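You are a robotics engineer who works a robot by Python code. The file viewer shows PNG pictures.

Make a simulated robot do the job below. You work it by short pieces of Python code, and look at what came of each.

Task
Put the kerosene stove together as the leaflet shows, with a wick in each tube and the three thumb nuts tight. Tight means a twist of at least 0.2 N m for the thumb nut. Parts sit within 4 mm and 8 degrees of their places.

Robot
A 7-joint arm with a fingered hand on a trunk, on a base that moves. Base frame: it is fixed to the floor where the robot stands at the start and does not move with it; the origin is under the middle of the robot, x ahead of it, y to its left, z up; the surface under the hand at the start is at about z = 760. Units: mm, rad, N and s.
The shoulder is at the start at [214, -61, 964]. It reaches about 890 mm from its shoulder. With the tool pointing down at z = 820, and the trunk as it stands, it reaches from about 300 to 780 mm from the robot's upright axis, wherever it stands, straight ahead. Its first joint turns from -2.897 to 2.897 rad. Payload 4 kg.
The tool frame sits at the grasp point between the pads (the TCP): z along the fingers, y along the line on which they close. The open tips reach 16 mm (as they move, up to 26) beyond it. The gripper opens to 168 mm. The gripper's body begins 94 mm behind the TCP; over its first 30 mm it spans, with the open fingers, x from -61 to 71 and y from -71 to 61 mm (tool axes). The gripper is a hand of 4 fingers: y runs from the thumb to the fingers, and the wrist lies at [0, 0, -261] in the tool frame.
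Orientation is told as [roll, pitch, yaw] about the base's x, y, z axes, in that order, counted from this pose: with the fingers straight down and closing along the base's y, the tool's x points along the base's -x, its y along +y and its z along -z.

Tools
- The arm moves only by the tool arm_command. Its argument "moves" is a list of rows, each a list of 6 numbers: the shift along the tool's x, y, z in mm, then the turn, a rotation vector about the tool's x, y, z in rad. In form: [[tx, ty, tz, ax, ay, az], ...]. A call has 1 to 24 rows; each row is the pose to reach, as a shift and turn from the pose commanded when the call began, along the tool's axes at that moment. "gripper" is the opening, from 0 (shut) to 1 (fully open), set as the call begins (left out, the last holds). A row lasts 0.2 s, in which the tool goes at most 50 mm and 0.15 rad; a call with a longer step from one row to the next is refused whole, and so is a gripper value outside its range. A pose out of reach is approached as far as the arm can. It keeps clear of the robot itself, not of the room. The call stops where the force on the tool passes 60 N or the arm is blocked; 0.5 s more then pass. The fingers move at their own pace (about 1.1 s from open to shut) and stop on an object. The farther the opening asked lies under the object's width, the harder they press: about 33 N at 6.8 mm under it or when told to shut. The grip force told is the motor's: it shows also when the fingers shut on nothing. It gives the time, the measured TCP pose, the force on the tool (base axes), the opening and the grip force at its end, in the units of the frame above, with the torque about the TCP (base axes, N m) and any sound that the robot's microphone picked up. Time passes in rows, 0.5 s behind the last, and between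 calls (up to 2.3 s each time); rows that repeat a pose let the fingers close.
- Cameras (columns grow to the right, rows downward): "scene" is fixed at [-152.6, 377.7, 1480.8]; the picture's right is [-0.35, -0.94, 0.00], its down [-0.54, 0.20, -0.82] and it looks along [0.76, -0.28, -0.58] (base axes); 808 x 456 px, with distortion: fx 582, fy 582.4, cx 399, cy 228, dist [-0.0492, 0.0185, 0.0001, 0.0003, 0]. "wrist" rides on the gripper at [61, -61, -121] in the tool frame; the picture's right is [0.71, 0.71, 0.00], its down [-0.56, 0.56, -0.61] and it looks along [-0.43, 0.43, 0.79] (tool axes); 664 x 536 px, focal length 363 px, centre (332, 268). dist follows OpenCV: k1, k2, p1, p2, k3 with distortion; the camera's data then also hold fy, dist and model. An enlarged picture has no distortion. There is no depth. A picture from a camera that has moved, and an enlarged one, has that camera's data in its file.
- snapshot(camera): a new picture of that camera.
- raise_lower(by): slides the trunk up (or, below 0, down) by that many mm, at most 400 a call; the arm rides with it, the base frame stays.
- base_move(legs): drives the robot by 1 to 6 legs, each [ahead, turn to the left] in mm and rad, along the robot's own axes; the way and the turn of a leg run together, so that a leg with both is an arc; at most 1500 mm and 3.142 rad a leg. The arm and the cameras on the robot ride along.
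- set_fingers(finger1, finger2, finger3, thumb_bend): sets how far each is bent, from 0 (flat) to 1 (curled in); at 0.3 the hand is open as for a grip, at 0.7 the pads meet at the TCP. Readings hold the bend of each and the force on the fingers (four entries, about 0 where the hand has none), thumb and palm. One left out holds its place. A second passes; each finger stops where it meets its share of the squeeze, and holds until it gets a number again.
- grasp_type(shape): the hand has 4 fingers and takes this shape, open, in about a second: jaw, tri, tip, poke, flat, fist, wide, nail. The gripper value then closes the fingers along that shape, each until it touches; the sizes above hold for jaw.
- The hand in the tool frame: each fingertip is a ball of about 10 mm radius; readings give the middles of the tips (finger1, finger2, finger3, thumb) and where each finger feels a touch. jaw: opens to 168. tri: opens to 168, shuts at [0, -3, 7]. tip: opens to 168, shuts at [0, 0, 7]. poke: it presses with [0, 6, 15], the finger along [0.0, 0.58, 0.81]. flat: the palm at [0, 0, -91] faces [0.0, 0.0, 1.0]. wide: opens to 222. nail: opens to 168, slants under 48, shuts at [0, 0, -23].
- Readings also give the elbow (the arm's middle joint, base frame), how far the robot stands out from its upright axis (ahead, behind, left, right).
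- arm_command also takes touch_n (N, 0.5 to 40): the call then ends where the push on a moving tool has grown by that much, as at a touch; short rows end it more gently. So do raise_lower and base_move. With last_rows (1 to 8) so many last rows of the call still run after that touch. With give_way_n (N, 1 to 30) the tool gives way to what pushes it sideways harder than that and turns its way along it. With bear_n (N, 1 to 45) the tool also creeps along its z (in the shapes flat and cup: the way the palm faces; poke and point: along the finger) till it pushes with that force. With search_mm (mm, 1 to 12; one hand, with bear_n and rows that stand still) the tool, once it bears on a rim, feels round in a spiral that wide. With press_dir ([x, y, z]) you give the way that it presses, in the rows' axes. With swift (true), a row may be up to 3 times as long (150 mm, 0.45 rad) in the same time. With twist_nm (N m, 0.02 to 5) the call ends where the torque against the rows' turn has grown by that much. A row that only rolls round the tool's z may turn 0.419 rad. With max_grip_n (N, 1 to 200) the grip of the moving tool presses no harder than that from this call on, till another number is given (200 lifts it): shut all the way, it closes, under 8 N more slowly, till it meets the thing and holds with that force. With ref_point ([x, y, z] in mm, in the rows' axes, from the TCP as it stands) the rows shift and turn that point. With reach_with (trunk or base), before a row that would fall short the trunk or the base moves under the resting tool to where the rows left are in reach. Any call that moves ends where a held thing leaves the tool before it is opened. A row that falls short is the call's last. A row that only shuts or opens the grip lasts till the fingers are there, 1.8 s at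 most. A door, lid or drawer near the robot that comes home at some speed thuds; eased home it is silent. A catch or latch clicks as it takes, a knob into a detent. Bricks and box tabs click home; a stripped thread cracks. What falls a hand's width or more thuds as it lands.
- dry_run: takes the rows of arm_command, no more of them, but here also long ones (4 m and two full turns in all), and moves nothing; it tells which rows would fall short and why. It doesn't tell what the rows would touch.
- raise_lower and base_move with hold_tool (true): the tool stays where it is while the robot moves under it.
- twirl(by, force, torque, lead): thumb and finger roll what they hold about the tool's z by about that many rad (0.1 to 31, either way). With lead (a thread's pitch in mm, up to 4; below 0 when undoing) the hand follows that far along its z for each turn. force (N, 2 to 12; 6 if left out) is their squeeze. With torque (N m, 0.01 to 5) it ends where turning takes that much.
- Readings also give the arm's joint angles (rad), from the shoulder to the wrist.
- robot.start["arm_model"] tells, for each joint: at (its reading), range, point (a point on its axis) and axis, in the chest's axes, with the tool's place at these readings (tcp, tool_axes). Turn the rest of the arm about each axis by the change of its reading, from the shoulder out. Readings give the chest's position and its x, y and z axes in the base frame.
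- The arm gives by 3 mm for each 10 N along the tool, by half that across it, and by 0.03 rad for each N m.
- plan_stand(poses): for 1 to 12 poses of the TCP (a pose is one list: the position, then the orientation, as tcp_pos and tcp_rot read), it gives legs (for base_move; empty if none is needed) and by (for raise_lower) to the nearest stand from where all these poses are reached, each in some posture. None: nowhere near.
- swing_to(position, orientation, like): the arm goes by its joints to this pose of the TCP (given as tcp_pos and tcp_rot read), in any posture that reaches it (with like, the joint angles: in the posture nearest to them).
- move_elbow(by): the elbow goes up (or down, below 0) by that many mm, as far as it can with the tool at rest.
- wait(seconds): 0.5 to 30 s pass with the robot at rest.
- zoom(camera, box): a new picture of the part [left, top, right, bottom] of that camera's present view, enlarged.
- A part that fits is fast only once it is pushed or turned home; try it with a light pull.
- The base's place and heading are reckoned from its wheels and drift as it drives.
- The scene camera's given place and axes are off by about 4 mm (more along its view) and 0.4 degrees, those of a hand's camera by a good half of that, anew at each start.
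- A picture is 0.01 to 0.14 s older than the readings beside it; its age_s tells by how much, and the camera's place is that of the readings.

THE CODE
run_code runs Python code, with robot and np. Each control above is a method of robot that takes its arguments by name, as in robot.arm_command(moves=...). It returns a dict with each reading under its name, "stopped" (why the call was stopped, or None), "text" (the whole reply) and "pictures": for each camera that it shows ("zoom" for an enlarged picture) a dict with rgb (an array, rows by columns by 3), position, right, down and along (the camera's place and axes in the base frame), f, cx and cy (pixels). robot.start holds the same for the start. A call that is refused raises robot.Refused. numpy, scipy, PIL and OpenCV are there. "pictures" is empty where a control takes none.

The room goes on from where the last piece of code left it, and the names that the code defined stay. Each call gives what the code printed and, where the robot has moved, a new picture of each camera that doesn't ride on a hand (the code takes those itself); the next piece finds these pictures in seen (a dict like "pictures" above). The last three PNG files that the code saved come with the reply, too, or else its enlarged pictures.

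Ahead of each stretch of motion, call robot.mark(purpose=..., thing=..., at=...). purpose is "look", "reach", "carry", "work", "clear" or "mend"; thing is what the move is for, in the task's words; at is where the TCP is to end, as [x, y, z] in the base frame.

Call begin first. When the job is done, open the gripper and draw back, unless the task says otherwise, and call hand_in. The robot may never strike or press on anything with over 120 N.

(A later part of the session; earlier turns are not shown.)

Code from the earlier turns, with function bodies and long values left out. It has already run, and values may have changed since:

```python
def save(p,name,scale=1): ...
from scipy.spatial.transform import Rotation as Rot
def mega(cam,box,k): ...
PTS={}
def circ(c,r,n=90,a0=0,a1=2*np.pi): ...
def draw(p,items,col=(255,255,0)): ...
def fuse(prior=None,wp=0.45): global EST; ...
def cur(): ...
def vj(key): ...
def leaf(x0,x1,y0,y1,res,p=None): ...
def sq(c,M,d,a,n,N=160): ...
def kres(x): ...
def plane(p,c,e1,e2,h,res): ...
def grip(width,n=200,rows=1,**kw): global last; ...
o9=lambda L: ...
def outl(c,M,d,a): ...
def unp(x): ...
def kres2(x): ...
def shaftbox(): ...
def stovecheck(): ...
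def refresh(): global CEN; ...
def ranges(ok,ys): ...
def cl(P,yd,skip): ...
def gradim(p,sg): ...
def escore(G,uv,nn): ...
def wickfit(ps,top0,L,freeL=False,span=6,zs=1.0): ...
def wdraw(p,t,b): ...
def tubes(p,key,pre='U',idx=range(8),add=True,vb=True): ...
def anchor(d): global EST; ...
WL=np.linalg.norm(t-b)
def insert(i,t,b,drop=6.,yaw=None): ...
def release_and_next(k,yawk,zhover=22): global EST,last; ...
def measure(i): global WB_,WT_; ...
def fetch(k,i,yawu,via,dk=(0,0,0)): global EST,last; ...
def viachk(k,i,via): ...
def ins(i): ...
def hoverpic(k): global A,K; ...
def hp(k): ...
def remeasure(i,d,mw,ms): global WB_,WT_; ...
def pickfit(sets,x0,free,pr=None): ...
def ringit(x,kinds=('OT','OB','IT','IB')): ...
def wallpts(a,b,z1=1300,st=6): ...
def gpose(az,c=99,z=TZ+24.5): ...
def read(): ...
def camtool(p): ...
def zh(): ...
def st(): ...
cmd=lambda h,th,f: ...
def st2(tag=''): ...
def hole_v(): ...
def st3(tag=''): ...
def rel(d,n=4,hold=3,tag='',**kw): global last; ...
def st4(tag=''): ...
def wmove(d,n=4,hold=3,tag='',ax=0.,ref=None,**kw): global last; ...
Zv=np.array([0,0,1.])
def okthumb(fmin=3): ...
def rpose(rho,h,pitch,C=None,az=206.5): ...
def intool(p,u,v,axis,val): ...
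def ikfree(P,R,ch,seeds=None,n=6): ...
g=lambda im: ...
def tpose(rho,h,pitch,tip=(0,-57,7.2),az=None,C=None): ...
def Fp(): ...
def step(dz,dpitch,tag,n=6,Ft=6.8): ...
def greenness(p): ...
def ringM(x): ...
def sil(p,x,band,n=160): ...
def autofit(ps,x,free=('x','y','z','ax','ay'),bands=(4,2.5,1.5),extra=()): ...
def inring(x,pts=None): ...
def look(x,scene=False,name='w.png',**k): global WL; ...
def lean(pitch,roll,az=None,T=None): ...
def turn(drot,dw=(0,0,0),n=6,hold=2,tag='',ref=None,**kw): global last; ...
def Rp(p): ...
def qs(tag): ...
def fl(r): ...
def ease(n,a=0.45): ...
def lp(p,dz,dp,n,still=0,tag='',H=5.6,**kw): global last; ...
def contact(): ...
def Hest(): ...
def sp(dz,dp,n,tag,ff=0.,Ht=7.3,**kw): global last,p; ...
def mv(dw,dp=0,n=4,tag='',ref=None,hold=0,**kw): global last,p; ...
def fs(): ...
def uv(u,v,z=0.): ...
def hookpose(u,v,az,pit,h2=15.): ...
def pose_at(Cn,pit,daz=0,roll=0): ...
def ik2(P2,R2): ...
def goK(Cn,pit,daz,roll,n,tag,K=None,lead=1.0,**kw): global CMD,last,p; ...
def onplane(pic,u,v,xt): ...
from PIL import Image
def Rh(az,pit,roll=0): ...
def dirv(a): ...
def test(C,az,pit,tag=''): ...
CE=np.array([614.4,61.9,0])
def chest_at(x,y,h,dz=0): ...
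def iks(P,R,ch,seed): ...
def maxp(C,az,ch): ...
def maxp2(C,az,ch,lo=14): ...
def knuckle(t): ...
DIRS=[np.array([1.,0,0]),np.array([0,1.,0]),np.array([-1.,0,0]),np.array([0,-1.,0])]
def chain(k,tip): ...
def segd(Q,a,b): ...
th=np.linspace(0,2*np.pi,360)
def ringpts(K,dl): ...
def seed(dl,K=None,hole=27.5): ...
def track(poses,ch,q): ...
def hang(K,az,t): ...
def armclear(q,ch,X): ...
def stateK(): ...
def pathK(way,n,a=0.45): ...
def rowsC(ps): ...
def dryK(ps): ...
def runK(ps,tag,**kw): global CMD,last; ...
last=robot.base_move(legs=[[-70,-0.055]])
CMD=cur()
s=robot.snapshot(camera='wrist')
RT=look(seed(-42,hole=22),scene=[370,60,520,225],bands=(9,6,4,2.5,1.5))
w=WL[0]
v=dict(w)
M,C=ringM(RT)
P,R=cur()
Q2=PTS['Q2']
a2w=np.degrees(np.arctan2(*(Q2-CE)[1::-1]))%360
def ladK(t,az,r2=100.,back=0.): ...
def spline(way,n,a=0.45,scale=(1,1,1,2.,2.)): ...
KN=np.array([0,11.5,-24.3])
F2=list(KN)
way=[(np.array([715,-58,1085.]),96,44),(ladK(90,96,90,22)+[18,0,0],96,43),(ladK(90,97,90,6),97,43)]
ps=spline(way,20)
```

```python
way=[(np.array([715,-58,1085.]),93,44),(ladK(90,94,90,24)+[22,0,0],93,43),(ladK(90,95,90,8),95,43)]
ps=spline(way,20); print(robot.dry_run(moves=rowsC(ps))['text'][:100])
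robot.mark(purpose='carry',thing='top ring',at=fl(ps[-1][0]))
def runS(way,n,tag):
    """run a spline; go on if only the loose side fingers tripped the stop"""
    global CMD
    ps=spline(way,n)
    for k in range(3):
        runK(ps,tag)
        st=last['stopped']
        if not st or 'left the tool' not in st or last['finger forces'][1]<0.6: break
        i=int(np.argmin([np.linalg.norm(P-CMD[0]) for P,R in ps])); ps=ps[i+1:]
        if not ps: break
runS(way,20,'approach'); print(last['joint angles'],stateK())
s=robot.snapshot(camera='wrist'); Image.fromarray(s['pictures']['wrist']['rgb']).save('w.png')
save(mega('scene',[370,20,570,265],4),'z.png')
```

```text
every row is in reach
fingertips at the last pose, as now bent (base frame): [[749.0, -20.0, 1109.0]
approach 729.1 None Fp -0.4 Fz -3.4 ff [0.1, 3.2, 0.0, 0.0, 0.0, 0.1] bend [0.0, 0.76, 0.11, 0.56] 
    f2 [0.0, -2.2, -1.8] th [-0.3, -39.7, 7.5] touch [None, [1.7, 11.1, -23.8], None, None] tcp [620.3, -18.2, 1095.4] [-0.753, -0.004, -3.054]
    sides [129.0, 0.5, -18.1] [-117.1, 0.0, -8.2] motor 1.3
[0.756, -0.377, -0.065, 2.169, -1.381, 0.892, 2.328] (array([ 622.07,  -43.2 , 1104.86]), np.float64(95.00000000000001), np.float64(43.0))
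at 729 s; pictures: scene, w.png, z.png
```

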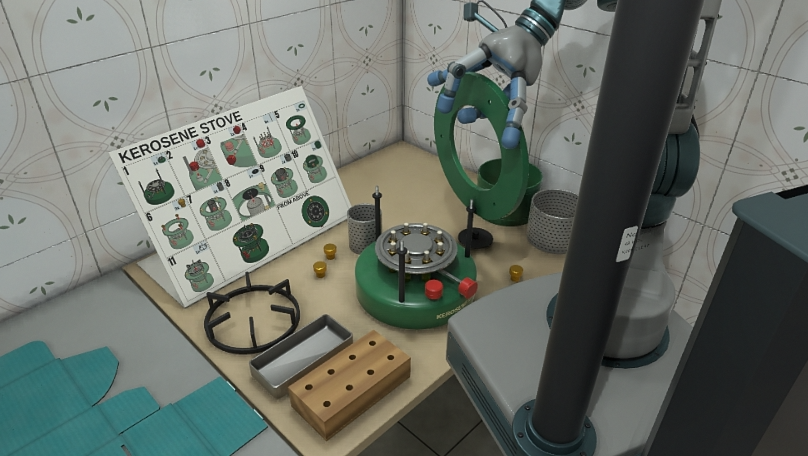

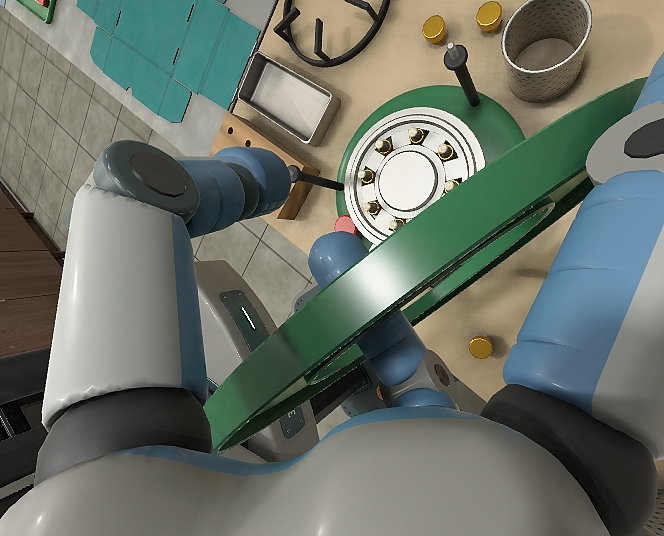

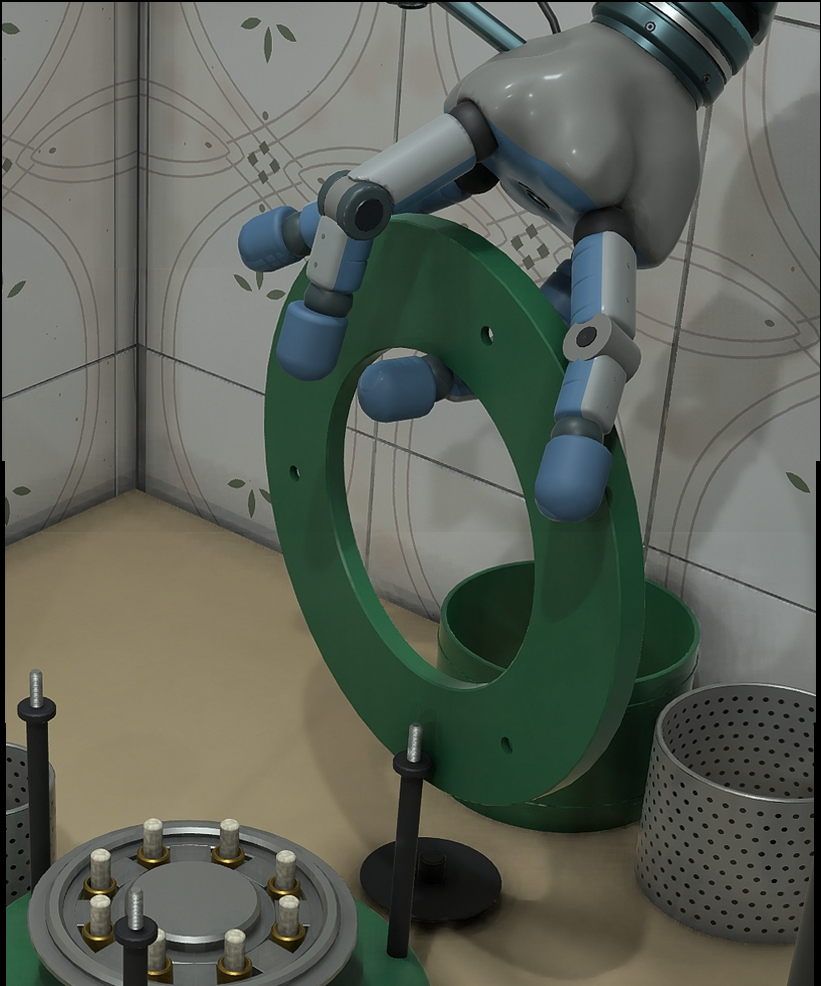

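```python
way=[(ladK(80,96,91),96,43),(ladK(65,98,92),98,42.5),(ladK(50,102,92),102,41),(ladK(38,106,92),106,40)]
ps=spline(way,20); print(robot.dry_run(moves=rowsC(ps))['text'][:60])
robot.mark(purpose='carry',thing='top ring',at=fl(ps[-1][0]))
last=robot.set_fingers(finger1=0.09,thumb_bend=0.5); qs('fingers'); fs()
runS(way,20,'lay'); print(last['joint angles'],stateK())
RT=look(seed(2,hole=22),scene=[340,100,520,265],bands=(9,6,4,2.5,1.5))
```

```text
every row is in reach
fingertips at the last pose, as now be
fingers 730.4 None Fp -0.0 Fz -2.7 ff [0.0, 3.3, 0.0, 0.0, 0.0, 0.0] bend [0.09, 0.76, 0.11, 0.5] 
    f2 [0.0, -2.2, -1.8] th [0.5, -52.1, 5.7] touch [None, [0.1, 10.9, -24.0], None, None] tcp [620.4, -18.3, 1095.4] [-0.753, -0.004, -3.054]
    sides [119.8, 0.0, -10.1] [-117.1, 0.0, -8.2] motor 1.9
lay 735.1 None Fp 0.2 Fz -2.3 ff [0.0, 2.7, 0.0, 0.0, 0.0, 0.0] bend [0.09, 0.77, 0.1, 0.5] 
    f2 [-0.3, -5.4, -3.7] th [0.5, -52.1, 5.7] touch [None, [1.7, 24.6, -38.5], None, None] tcp [596.8, 115.6, 1031.1] [-0.702, -0.004, -2.862]
    sides [120.5, -0.3, -8.7] [-119.4, 0.2, -9.8] motor 1.4
[0.41, -0.515, -0.08, 2.37, -0.979, 0.693, 2.136] (array([ 602.96,   92.94, 1041.02]), np.float64(106.00000000000003), np.float64(40.00000000000002))
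[2, 11] {'x': (661.413, 5.65), 'y': (28.493, 3.069), 'z': (1005.395, 1.373), 'ax': (0.645, 0.004), 'ay': (0.186, 0.004)} rms 0.86
tips (rho,h) [(126.6, -34.6), (108.5, -39.2), (184.3, -33.1), (153.1, -47.2)] delta 1.7 roll -0.1 tilt 38.4 lowest 161.0
at 735 s; pictures: scene, w.png, z.png
```

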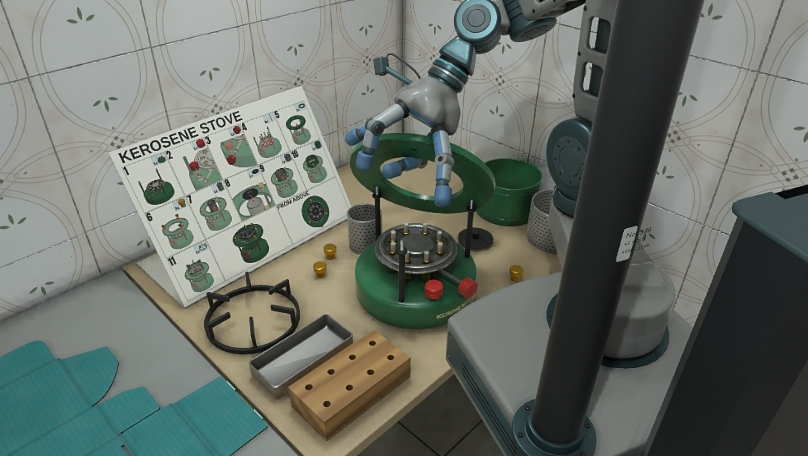

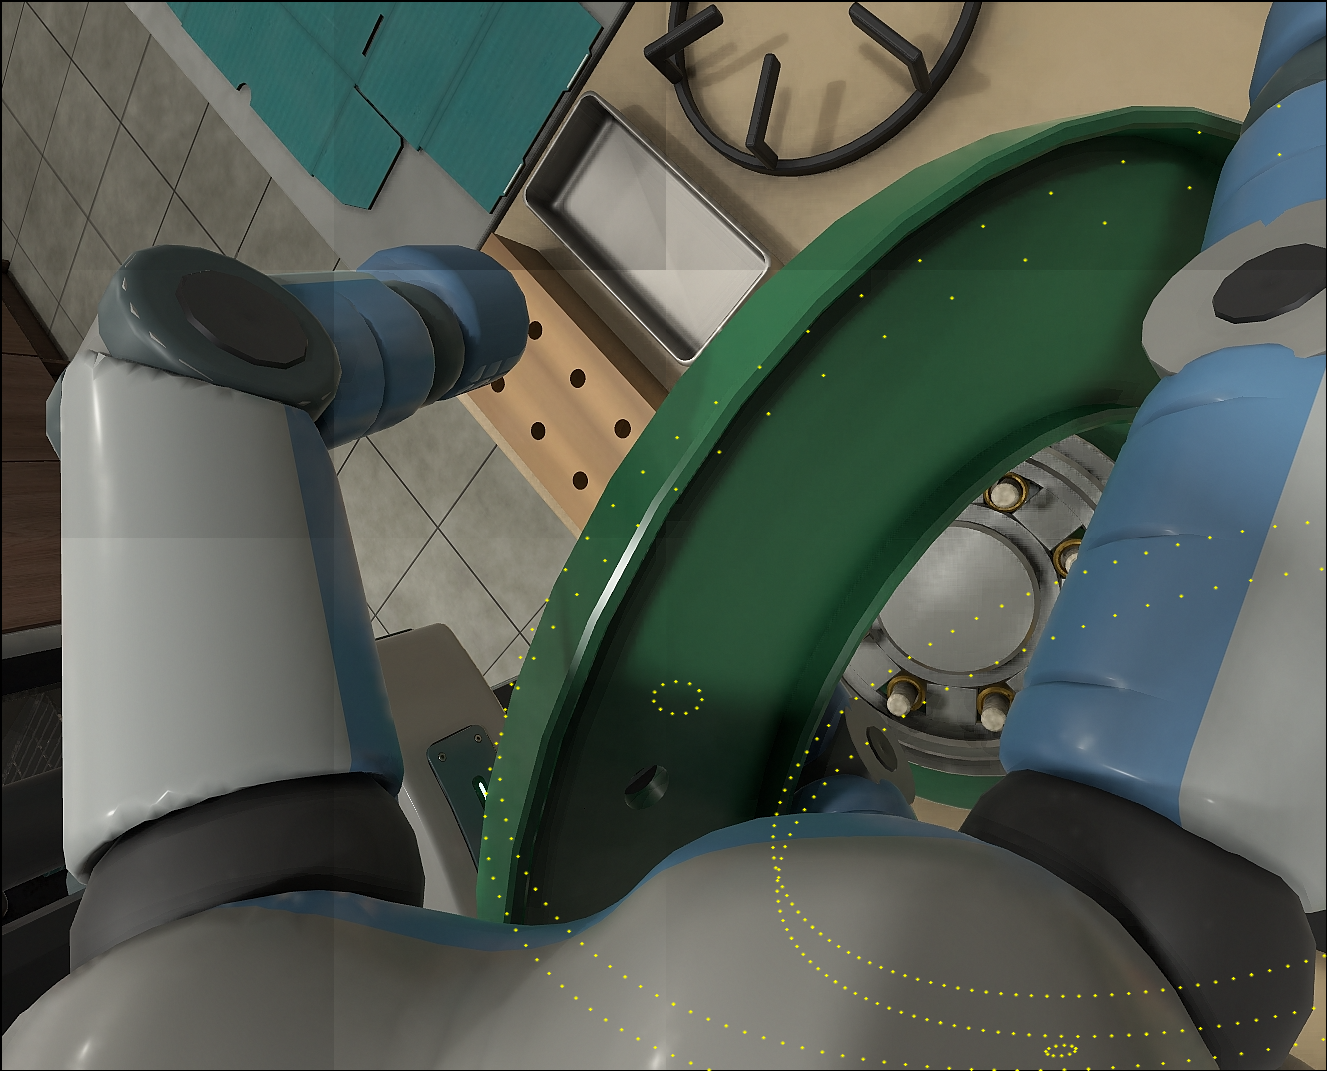

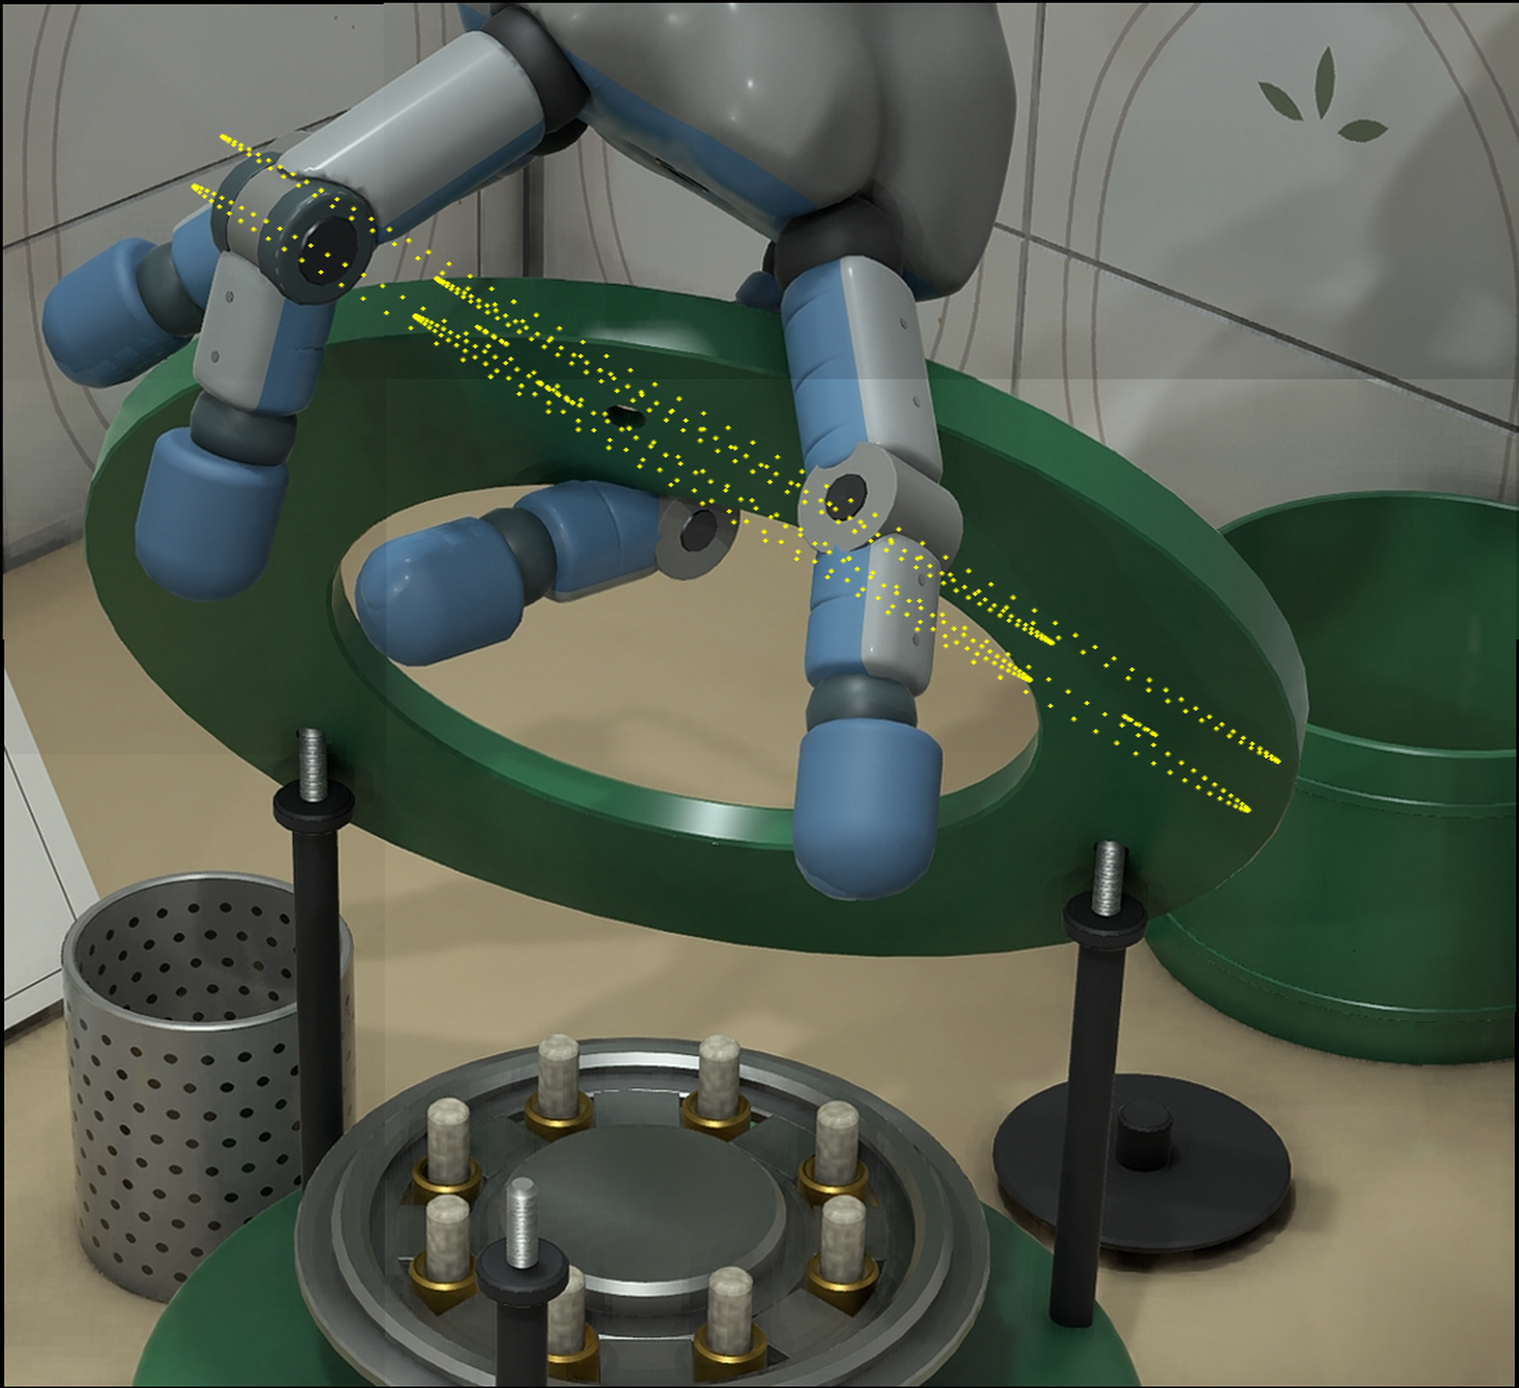

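```python
Q0=PTS['Q0']; Q1=PTS['Q1']
P,R=cur(); Kw=P+R@np.array(last['touch'][1]); print(Kw)
def seed3(Kw,zs=943.):
    A=np.r_[Q0[:2],zs]; B=np.r_[Q2[:2],zs]; n=np.cross(A-B,Kw-B); n/=np.linalg.norm(n); n*=np.sign(n[2]); l=(A-B)/np.linalg.norm(A-B); e=np.cross(n,l); e*=np.sign(e@(Kw-B)); C=(A+B)/2+50*e
    ax=np.cross(Zv,n); ax=ax/np.linalg.norm(ax)*np.arccos(n[2]); M=Rot.from_rotvec(ax).as_matrix(); el=M.T@e
    x=dict(RT); x.update(x=C[0],y=C[1],z=C[2],ax=ax[0],ay=ax[1],yaw=np.arctan2(el[1],el[0])); print('K from centre',np.linalg.norm(Kw-C)); return x
RT=look(seed3(Kw),scene=[340,100,520,265],bands=(6,4,2.5,1.5))
RT=pickfit([(WL[0],'H0',[(646,786)])],RT,['yaw'])
M,C=ringM(RT)
for j in range(3):
    a=RT['yaw']+j*2*np.pi/3; print(j,C+M@np.array([100*np.cos(a),100*np.sin(a),0]))
print(Q1,Q2,Q0)
a=mega('scene',[360,172,395,205],6)['rgb']; b=mega('scene',[455,185,490,218],6)['rgb']
def ctr(im,r=60): h,w=im.shape[:2]; return im[h//2-r:h//2+r,w//2-r:w//2+r]
Image.fromarray(np.clip(np.hstack([ctr(a),ctr(b)])*1.8,0,255).astype(np.uint8)).resize((1200,600),Image.BICUBIC).save('t.png')
```

```text
[ 610.44   74.75 1045.05]
K from centre 69.04119974532453
[51, 163] {'x': (637.65, 0.099), 'y': (46.344, 0.051), 'z': (979.926, 0.064), 'ax': (0.584, 0.001), 'ay': (0.838, 0.001)} rms 0.36
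tips (rho,h) [(132.2, 36.1), (95.2, -33.7), (140.6, -91.6), (139.3, -48.8)] delta -9.6 roll 32.5 tilt 58.5 lowest 91.9
{'yaw': (2.543, 0.003)} rms 0.24
0 [ 594.2    75.4  1065.18]
1 [610.24 -39.49 936.56]
2 [708.51 103.13 938.04]
[532.98 119.57 943.13] [605.94 -36.58 943.11] [705.15 104.09 943.08]
at 735 s; pictures: w.png, z.png, t.png
```

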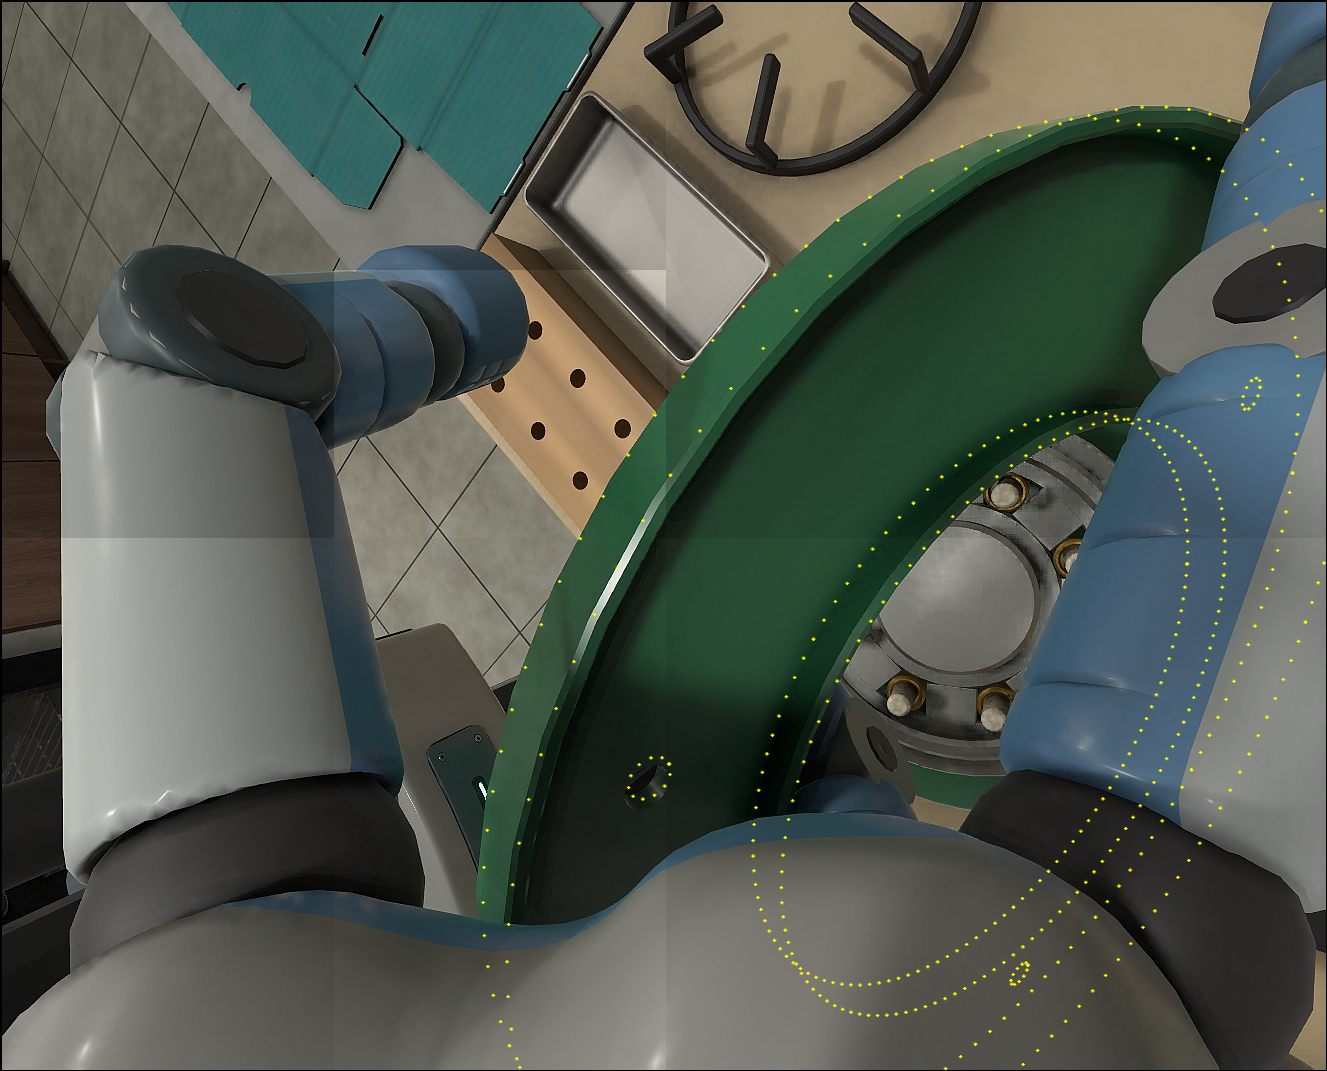

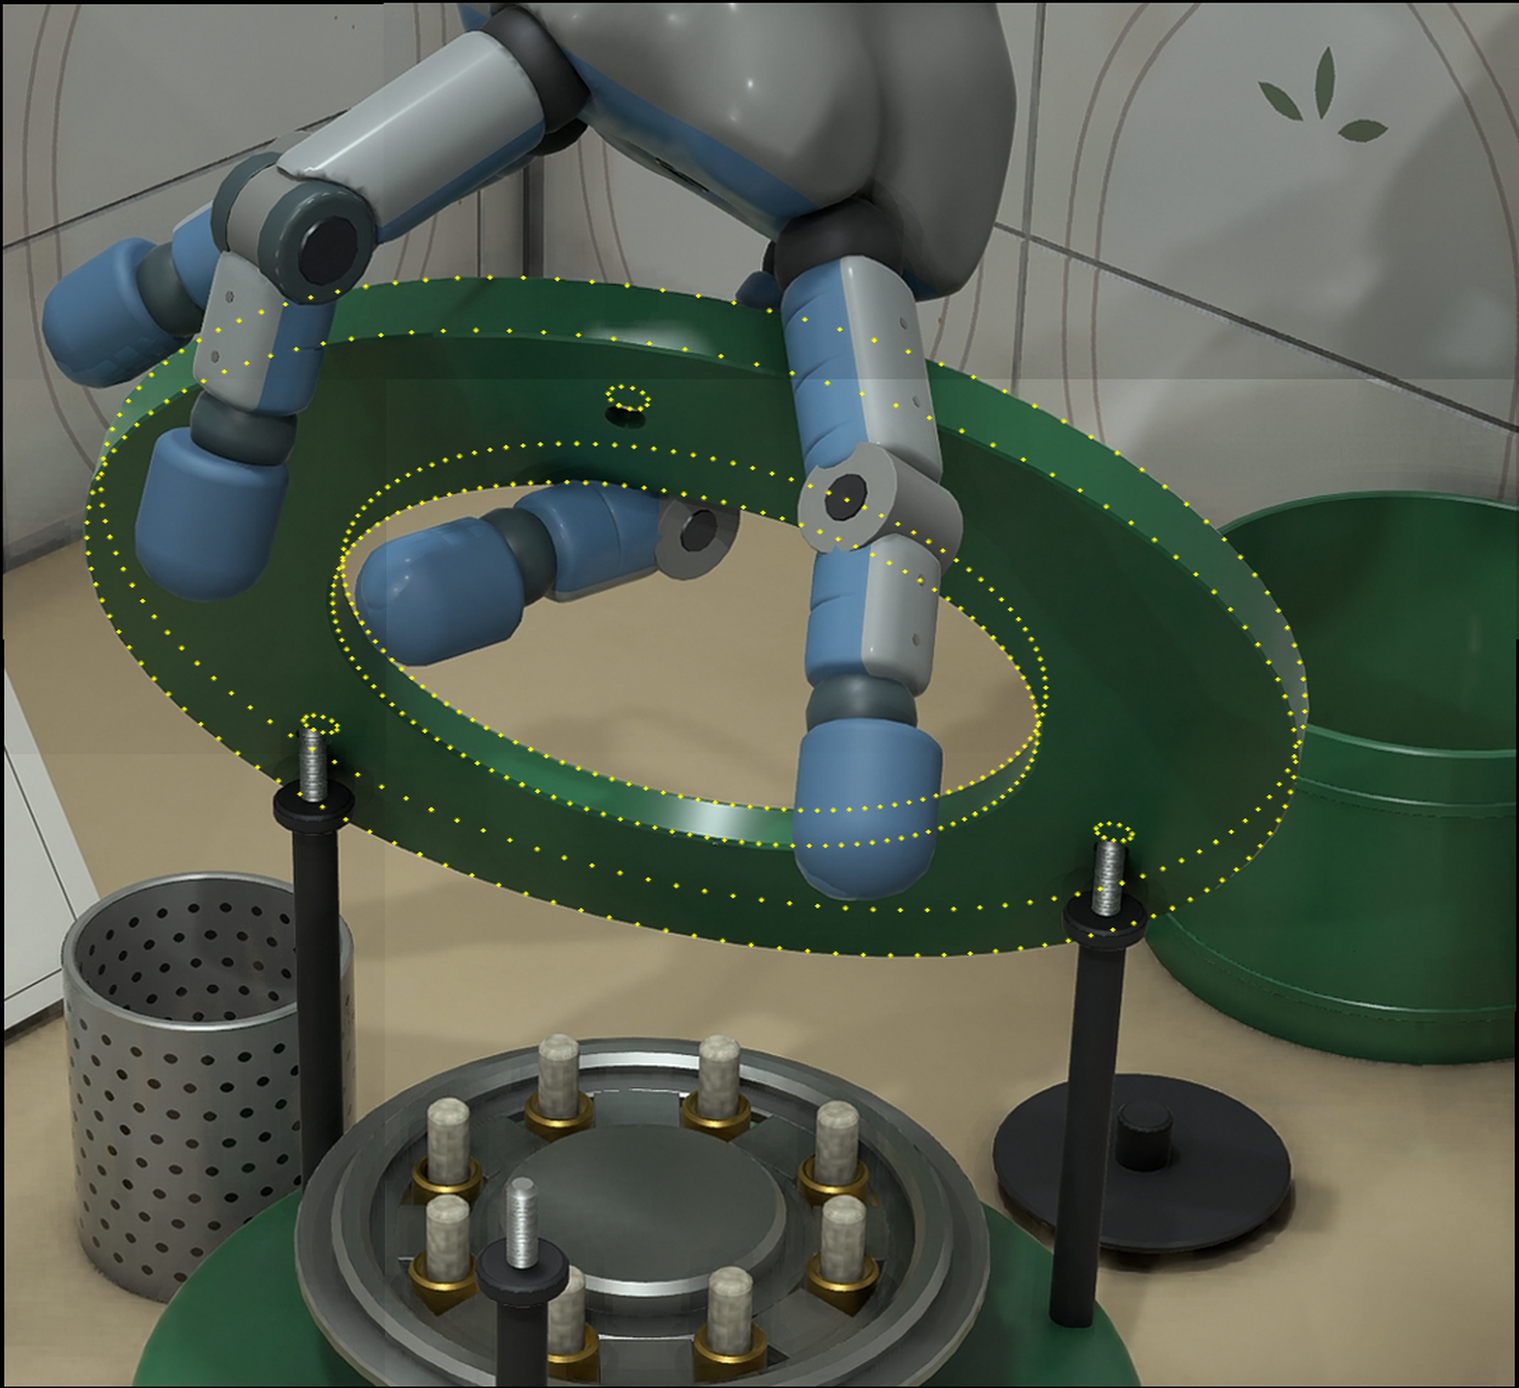

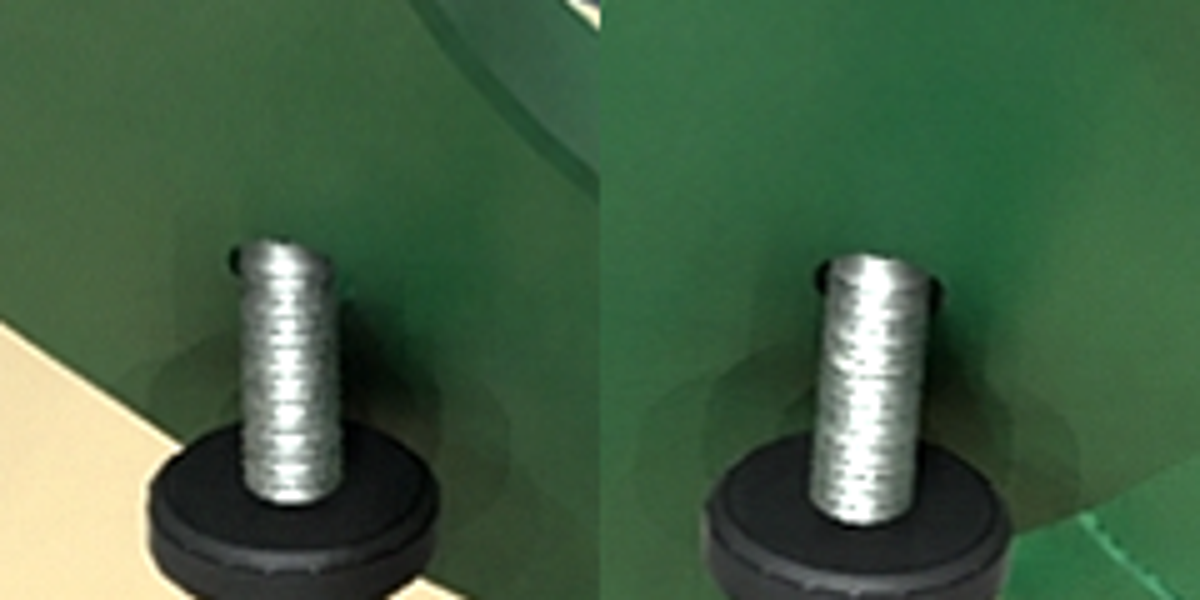

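```python
M0,C0r=ringM(RT); hol=[C0r+M0@np.array([100*np.cos(RT['yaw']+j*2*np.pi/3),100*np.sin(RT['yaw']+j*2*np.pi/3),0]) for j in range(3)]
A0=(hol[1]+hol[2])/2; eh=(C0r-A0); t0=np.degrees(np.arcsin(eh[2]/np.linalg.norm(eh))); dh=np.r_[eh[:2],0]/np.linalg.norm(eh[:2]); lh=np.cross(Zv,dh)
Kc=CMD[0]+CMD[1]@np.array([0,24.7,-37.4]); e0=eh/np.linalg.norm(eh); n0=np.cross(e0,lh)
kl=np.array([(Kc-A0)@e0,(Kc-A0)@lh,(Kc-A0)@n0]); print(A0,t0,np.degrees(np.arctan2(dh[1],dh[0])),kl)
def hinge(t):
    f=np.clip((30-t)/12,0,1); g=(t0-t)/t0
    A=A0+dh*2.0*g+Zv*(924.5-A0[2])*f
    e=dh*np.cos(np.radians(t))+Zv*np.sin(np.radians(t)); return A,e,np.cross(e,lh)
def hpose(t,s,az,pit):
    A,e,n=hinge(t); K=A+kl[0]*e+kl[1]*lh+kl[2]*n; R=Rh(az,pit); return K-R@np.array([0,-11.4+0.82*s,-12.3-0.57*s]),R
def hclear(t,P,R):
    A,e,n=hinge(t); C=A+50*e
    Q=np.vstack([C+r*(np.outer(np.cos(th),e)+np.outer(np.sin(th),lh))+h*n for r,h in ((124.7,0),(124.7,11.5),(100,0),(112,0),(86,0),(73.1,0),(73.1,8.7))]); Ql=(Q-P)@R; o=[]
    for k in range(4):
        c=chain(k,np.array(last['fingertips'][k]))
        if k in (0,2): c[1]=c[0]*.45+c[2]*.55+DIRS[k]*5-np.array([0,0,4.])
        o.append(round(min((segd(Ql,c[0],c[1])-12.5).min(),(segd(Ql,c[1],c[2])-10.5).min()),1))
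    c=chain(1,np.array(last['fingertips'][1])); st=(np.array([Q1-Zv*z for z in range(0,60,2)])-P)@R
    return o,round(float((segd(st,c[1],c[2])-11.5-np.where(np.arange(0,60,2)>17,9,3)).min()),1)
us=ease(22,0.45); ps=[]
for u in np.r_[0,us]:
    t=t0+(11-t0)*u; P,R=hpose(t,44-10*u,106+11*u,40-7*u)
    if u>0: ps.append((P,R))
    print(round(t,1),P.round(1),hclear(t,P,R))
print(robot.dry_run(moves=rowsC(ps))['text'][:60]); print(CMD[0])
```

```text
[659.37  31.82 937.3 ] 58.48857588511477 146.22956330591776 [124.62  -7.48  -1.86]
58.5 [ 596.2  116.4 1029.8] ([np.float64(15.8), np.float64(-3.1), np.float64(7.2), np.float64(30.1)], 97.7)
57.5 [ 594.5  117.2 1028.5] ([np.float64(14.9), np.float64(-2.7), np.float64(7.0), np.float64(30.0)], 95.6)
55.2 [ 590.9  118.8 1025.4] ([np.float64(12.9), np.float64(-2.0), np.float64(6.4), np.float64(29.8)], 91.0)
52.9 [ 587.3  120.4 1022.1] ([np.float64(10.9), np.float64(-1.3), np.float64(5.9), np.float64(29.7)], 86.4)
50.6 [ 583.9  122.  1018.7] ([np.float64(8.8), np.float64(-0.6), np.float64(5.5), np.float64(29.5)], 81.7)
48.4 [ 580.5  123.4 1015.2] ([np.float64(6.8), np.float64(-0.3), np.float64(5.1), np.float64(28.4)], 77.0)
46.1 [ 577.3  124.8 1011.5] ([np.float64(4.8), np.float64(-0.2), np.float64(4.8), np.float64(27.3)], 72.3)
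43.8 [ 574.2  126.1 1007.7] ([np.float64(2.8), np.float64(-0.1), np.float64(4.6), np.float64(26.3)], 67.6)
41.6 [ 571.3  127.3 1003.8] ([np.float64(0.8), np.float64(0.0), np.float64(4.4), np.float64(25.3)], 62.8)
39.3 [568.5 128.5 999.7] ([np.float64(-1.1), np.float64(0.1), np.float64(4.3), np.float64(24.3)], 58.1)
37.0 [565.8 129.5 995.6] ([np.float64(-2.9), np.float64(0.2), np.float64(4.2), np.float64(23.4)], 53.4)
34.7 [563.3 130.5 991.3] ([np.float64(-4.4), np.float64(0.3), np.float64(4.2), np.float64(22.4)], 48.6)
32.5 [560.9 131.4 986.9] ([np.float64(-5.8), np.float64(0.4), np.float64(4.2), np.float64(21.6)], 43.9)
30.2 [558.6 132.2 982.4] ([np.float64(-7.1), np.float64(0.4), np.float64(4.3), np.float64(20.7)], 39.1)
27.9 [556.5 132.9 975.6] ([np.float64(-8.4), np.float64(0.5), np.float64(4.4), np.float64(19.9)], 32.6)
25.7 [554.6 133.4 968.6] ([np.float64(-9.8), np.float64(0.6), np.float64(4.6), np.float64(19.1)], 26.0)
23.4 [552.8 133.9 961.4] ([np.float64(-9.9), np.float64(0.7), np.float64(4.8), np.float64(18.4)], 19.8)
21.1 [551.2 134.3 954.2] ([np.float64(-8.7), np.float64(0.8), np.float64(5.0), np.float64(17.7)], 14.0)
18.8 [549.8 134.6 946.9] ([np.float64(-7.6), np.float64(0.9), np.float64(5.2), np.float64(17.0)], 9.3)
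16.6 [548.5 134.8 941.1] ([np.float64(-6.7), np.float64(0.9), np.float64(5.5), np.float64(16.4)], 6.5)
14.3 [547.4 134.9 936.1] ([np.float64(-7.8), np.float64(1.0), np.float64(5.8), np.float64(15.8)], 5.2)
12.0 [546.5 134.9 931.1] ([np.float64(-8.6), np.float64(1.1), np.float64(6.1), np.float64(15.3)], 2.1)
11.0 [546.1 134.8 928.9] ([np.float64(-8.9), np.float64(1.1), np.float64(6.2), np.float64(15.0)], 0.7)
every row is in reach
fingertips at the last pose, as now be
[ 596.22  116.43 1029.8 ]
at 735 s; pictures: scene
```

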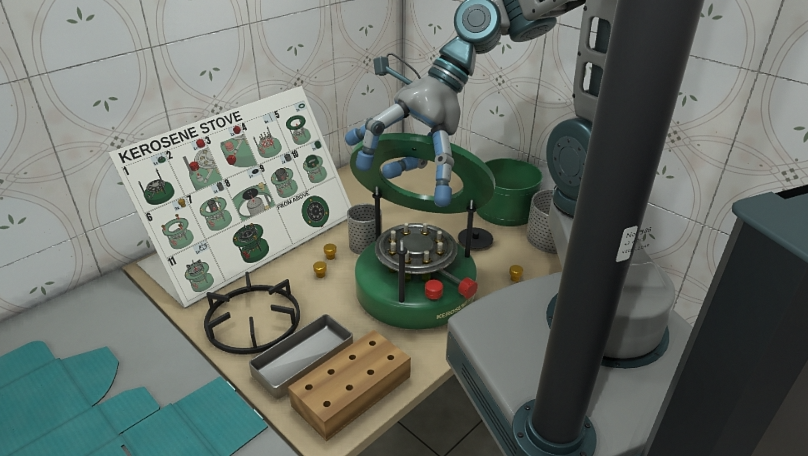

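```python
ph0=np.degrees(np.arctan2(kl[1],kl[0]-50)); rk=np.hypot(kl[0]-50,kl[1]); print(ph0,rk)
def hpose(t,s,az,pit,ph,r=None,h=None):
    r=rk if r is None else r; h=kl[2] if h is None else h
    A,e,n=hinge(t); K=A+(50+r*np.cos(np.radians(ph)))*e+r*np.sin(np.radians(ph))*lh+h*n; R=Rh(az,pit); return K-R@np.array([0,-11.4+0.82*s,-12.3-0.57*s]),R
def hpath(u):
    t=t0+(12-t0)*u; f=np.clip(u/0.85,0,1); f=f*f*(3-2*f)*.5+f*.5
    return (t,)+hpose(t,44-7*u,106+16*min(1,u/0.6),40-7*u,ph0+(-24-ph0)*f,rk+(73.3-rk)*u,kl[2]*(1-u))
for u in np.linspace(0,1,12):
    t,P,R=hpath(u); print(round(t,1),P.round(1),[float(x) for x in hclear(t,P,R)[0]],hclear(t,P,R)[1])
```

```text
-5.727425836511999 74.99807521155454
58.5 [ 596.2  116.4 1029.8] [15.8, -3.1, 7.2, 30.1] 97.7
54.3 [ 589.5  120.6 1023.9] [10.9, -1.0, 4.9, 29.9] 89.0
50.0 [ 583.6  124.9 1017.4] [7.9, -0.4, 2.6, 30.0] 80.6
45.8 [ 578.6  129.3 1010.4] [6.6, -0.3, 0.1, 30.3] 72.4
41.6 [ 574.3  133.5 1002.9] [6.1, -0.3, -2.3, 29.2] 64.5
37.4 [570.8 137.3 995. ] [6.2, -0.2, -4.7, 27.9] 56.9
33.1 [567.8 140.6 986.7] [6.7, -0.2, -7.0, 26.5] 49.7
28.9 [565.8 143.6 977.1] [7.1, -0.2, -8.6, 24.9] 42.6
24.7 [565.  146.5 964. ] [6.9, -0.2, -9.3, 23.3] 34.9
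20.5 [564.2 148.6 950.9] [6.3, -0.2, -9.4, 21.8] 29.6
16.2 [562.8 149.6 939.7] [4.8, -0.3, -6.9, 20.5] 25.7
12.0 [561.5 150.  931.1] [3.0, -0.4, -6.1, 19.3] 21.7
at 735 s; pictures: none, as the robot has not moved
```

```python
def hclear(t,P,R,tips=None):
    tips=tips or [[130,0,-18.5],last['fingertips'][1],[-130,0,-18.5],last['fingertips'][3]]
    A,e,n=hinge(t); C=A+50*e
    Q=np.vstack([C+r*(np.outer(np.cos(th),e)+np.outer(np.sin(th),lh))+h*n for r,h in ((124.7,0),(124.7,11.5),(100,0),(112,0),(86,0),(73.1,0),(73.1,8.7))]); Ql=(Q-P)@R; o=[]
    for k in range(4):
        c=chain(k,np.array(tips[k],float))
        if k in (0,2): c[1]=c[0]*.45+c[2]*.55+DIRS[k]*5-np.array([0,0,4.])
        o.append(round(float(min((segd(Ql,c[0],c[1])-12.5).min(),(segd(Ql,c[1],c[2])-10.5).min())),1))
    c=chain(1,np.array(tips[1])); st=(np.array([Q1-Zv*z for z in range(0,60,2)])-P)@R
    return o,round(float((segd(st,c[1],c[2])-11.5-np.where(np.arange(0,60,2)>17,9,3)).min()),1)
def hpath(u,az=None):
    t=t0+(12-t0)*u; f=np.clip(u/0.9,0,1); f=f*f*(3-2*f)*.5+f*.5
    return (t,)+hpose(t,44-4*u,az,40-7*u,ph0+(-23-ph0)*f,rk+(73.3-rk)*u,kl[2]*(1-u))
for u in np.linspace(0,1,12):
    b=max(range(100,130),key=lambda az:min(hclear(*hpath(u,az))[0][0:3:2])); t,P,R=hpath(u,b); print(round(u,2),round(t,1),b,P.round(1),hclear(t,P,R))
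```

```text
0.0 58.5 100 [ 600.6  117.4 1029.8] ([38.6, -4.8, 9.9, 29.8], 100.3)
0.09 54.3 100 [ 595.3  122.2 1023.9] ([35.9, -3.6, 8.8, 27.9], 92.5)
0.18 50.0 100 [ 590.8  127.2 1017.5] ([32.8, -2.2, 7.8, 26.3], 84.9)
0.27 45.8 100 [ 586.9  132.2 1010.5] ([29.4, -0.6, 6.8, 25.0], 77.3)
0.36 41.6 100 [ 583.7  137.  1003.1] ([25.7, -0.2, 5.9, 23.9], 69.9)
0.45 37.4 100 [581.  141.6 995.2] ([21.8, -0.2, 5.3, 23.0], 62.7)
0.55 33.1 100 [578.9 145.7 987.1] ([18.0, -0.2, 4.8, 22.3], 55.9)
0.64 28.9 100 [577.3 149.3 977.5] ([14.2, -0.2, 4.7, 21.6], 48.8)
0.73 24.7 100 [575.9 152.3 964.3] ([10.7, -0.2, 5.0, 21.0], 40.8)
0.82 20.5 100 [574.8 154.7 951.2] ([7.4, -0.2, 5.9, 20.4], 35.0)
0.91 16.2 104 [571.1 155.8 939.8] ([5.4, -0.3, 5.8, 20.8], 30.1)
1.0 12.0 111 [565.2 155.  931.1] ([5.1, -0.4, 5.2, 21.4], 24.2)
at 735 s; pictures: none, as the robot has not moved
```

```python
azf=lambda u:106-20*u+25*u*u
ps=[hpath(u,azf(u))[1:] for u in 0.62*ease(14,0.45)]
robot.mark(purpose='carry',thing='top ring',at=fl(ps[-1][0]))
last=robot.set_fingers(finger1=0.0,finger3=0.0); qs('sides'); fs()
runK(ps,'lower')
def seedh(t):
    A,e,n=hinge(t); C=A+50*e; ax=np.cross(Zv,n); ax=ax/np.linalg.norm(ax)*np.arccos(n[2]); M=Rot.from_rotvec(ax).as_matrix(); el=M.T@e
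    x=dict(RT); x.update(x=C[0],y=C[1],z=C[2],ax=ax[0],ay=ax[1],yaw=np.arctan2(el[1],el[0])); return x
def holes(x):
    M,C=ringM(x); return np.array([C+M@np.array([100*np.cos(x['yaw']+j*2*np.pi/3),100*np.sin(x['yaw']+j*2*np.pi/3),0]) for j in range(3)])
RT=look(seedh(29.7),scene=[340,130,520,285],bands=(7,4,2.5,1.5)); print(holes(RT))
```

```text
sides 736.1 None Fp -1.0 Fz -3.0 ff [0.1, 3.3, 0.0, 0.0, 0.0, 0.0] bend [0.04, 0.77, 0.04, 0.5] 
    f2 [-0.3, -5.4, -3.7] th [0.5, -52.1, 5.7] touch [None, [1.5, 25.0, -39.5], None, None] tcp [596.9, 115.4, 1031.2] [-0.703, -0.004, -2.863]
    sides [125.1, -0.5, -13.4] [-125.4, 0.1, -14.0] motor 1.7
lower 739.4 None Fp 4.2 Fz 1.8 ff [0.0, 1.7, 5.4, 0.0, 0.1, 0.0] bend [0.04, 0.8, 0.0, 0.5] 
    f2 [0.6, -11.3, -9.2] th [0.5, -52.1, 5.7] touch [None, [2.2, 21.6, -40.0], [-61.6, 6.8, -73.5], None] tcp [575.1, 147.8, 980.6] [-0.62, 0.001, -2.925]
    sides [125.1, -0.5, -13.4] [-128.7, -0.3, -17.5] motor 4.2
[48, 82] {'x': (623.618, 0.238), 'y': (57.79, 0.1), 'z': (960.227, 0.117), 'ax': (0.344, 0.001), 'ay': (0.464, 0.001)} rms 0.65
tips (rho,h) [(135.0, 24.0), (110.2, -23.1), (173.1, -63.8), (152.0, -30.7)] delta 8.7 roll 21.1 tilt 33.1 lowest 127.5
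[[ 553.52  103.73 1014.77]
 [ 609.99  -36.77  930.69]
 [ 707.35  106.41  935.22]]
at 739 s; pictures: scene, w.png, z.png
```

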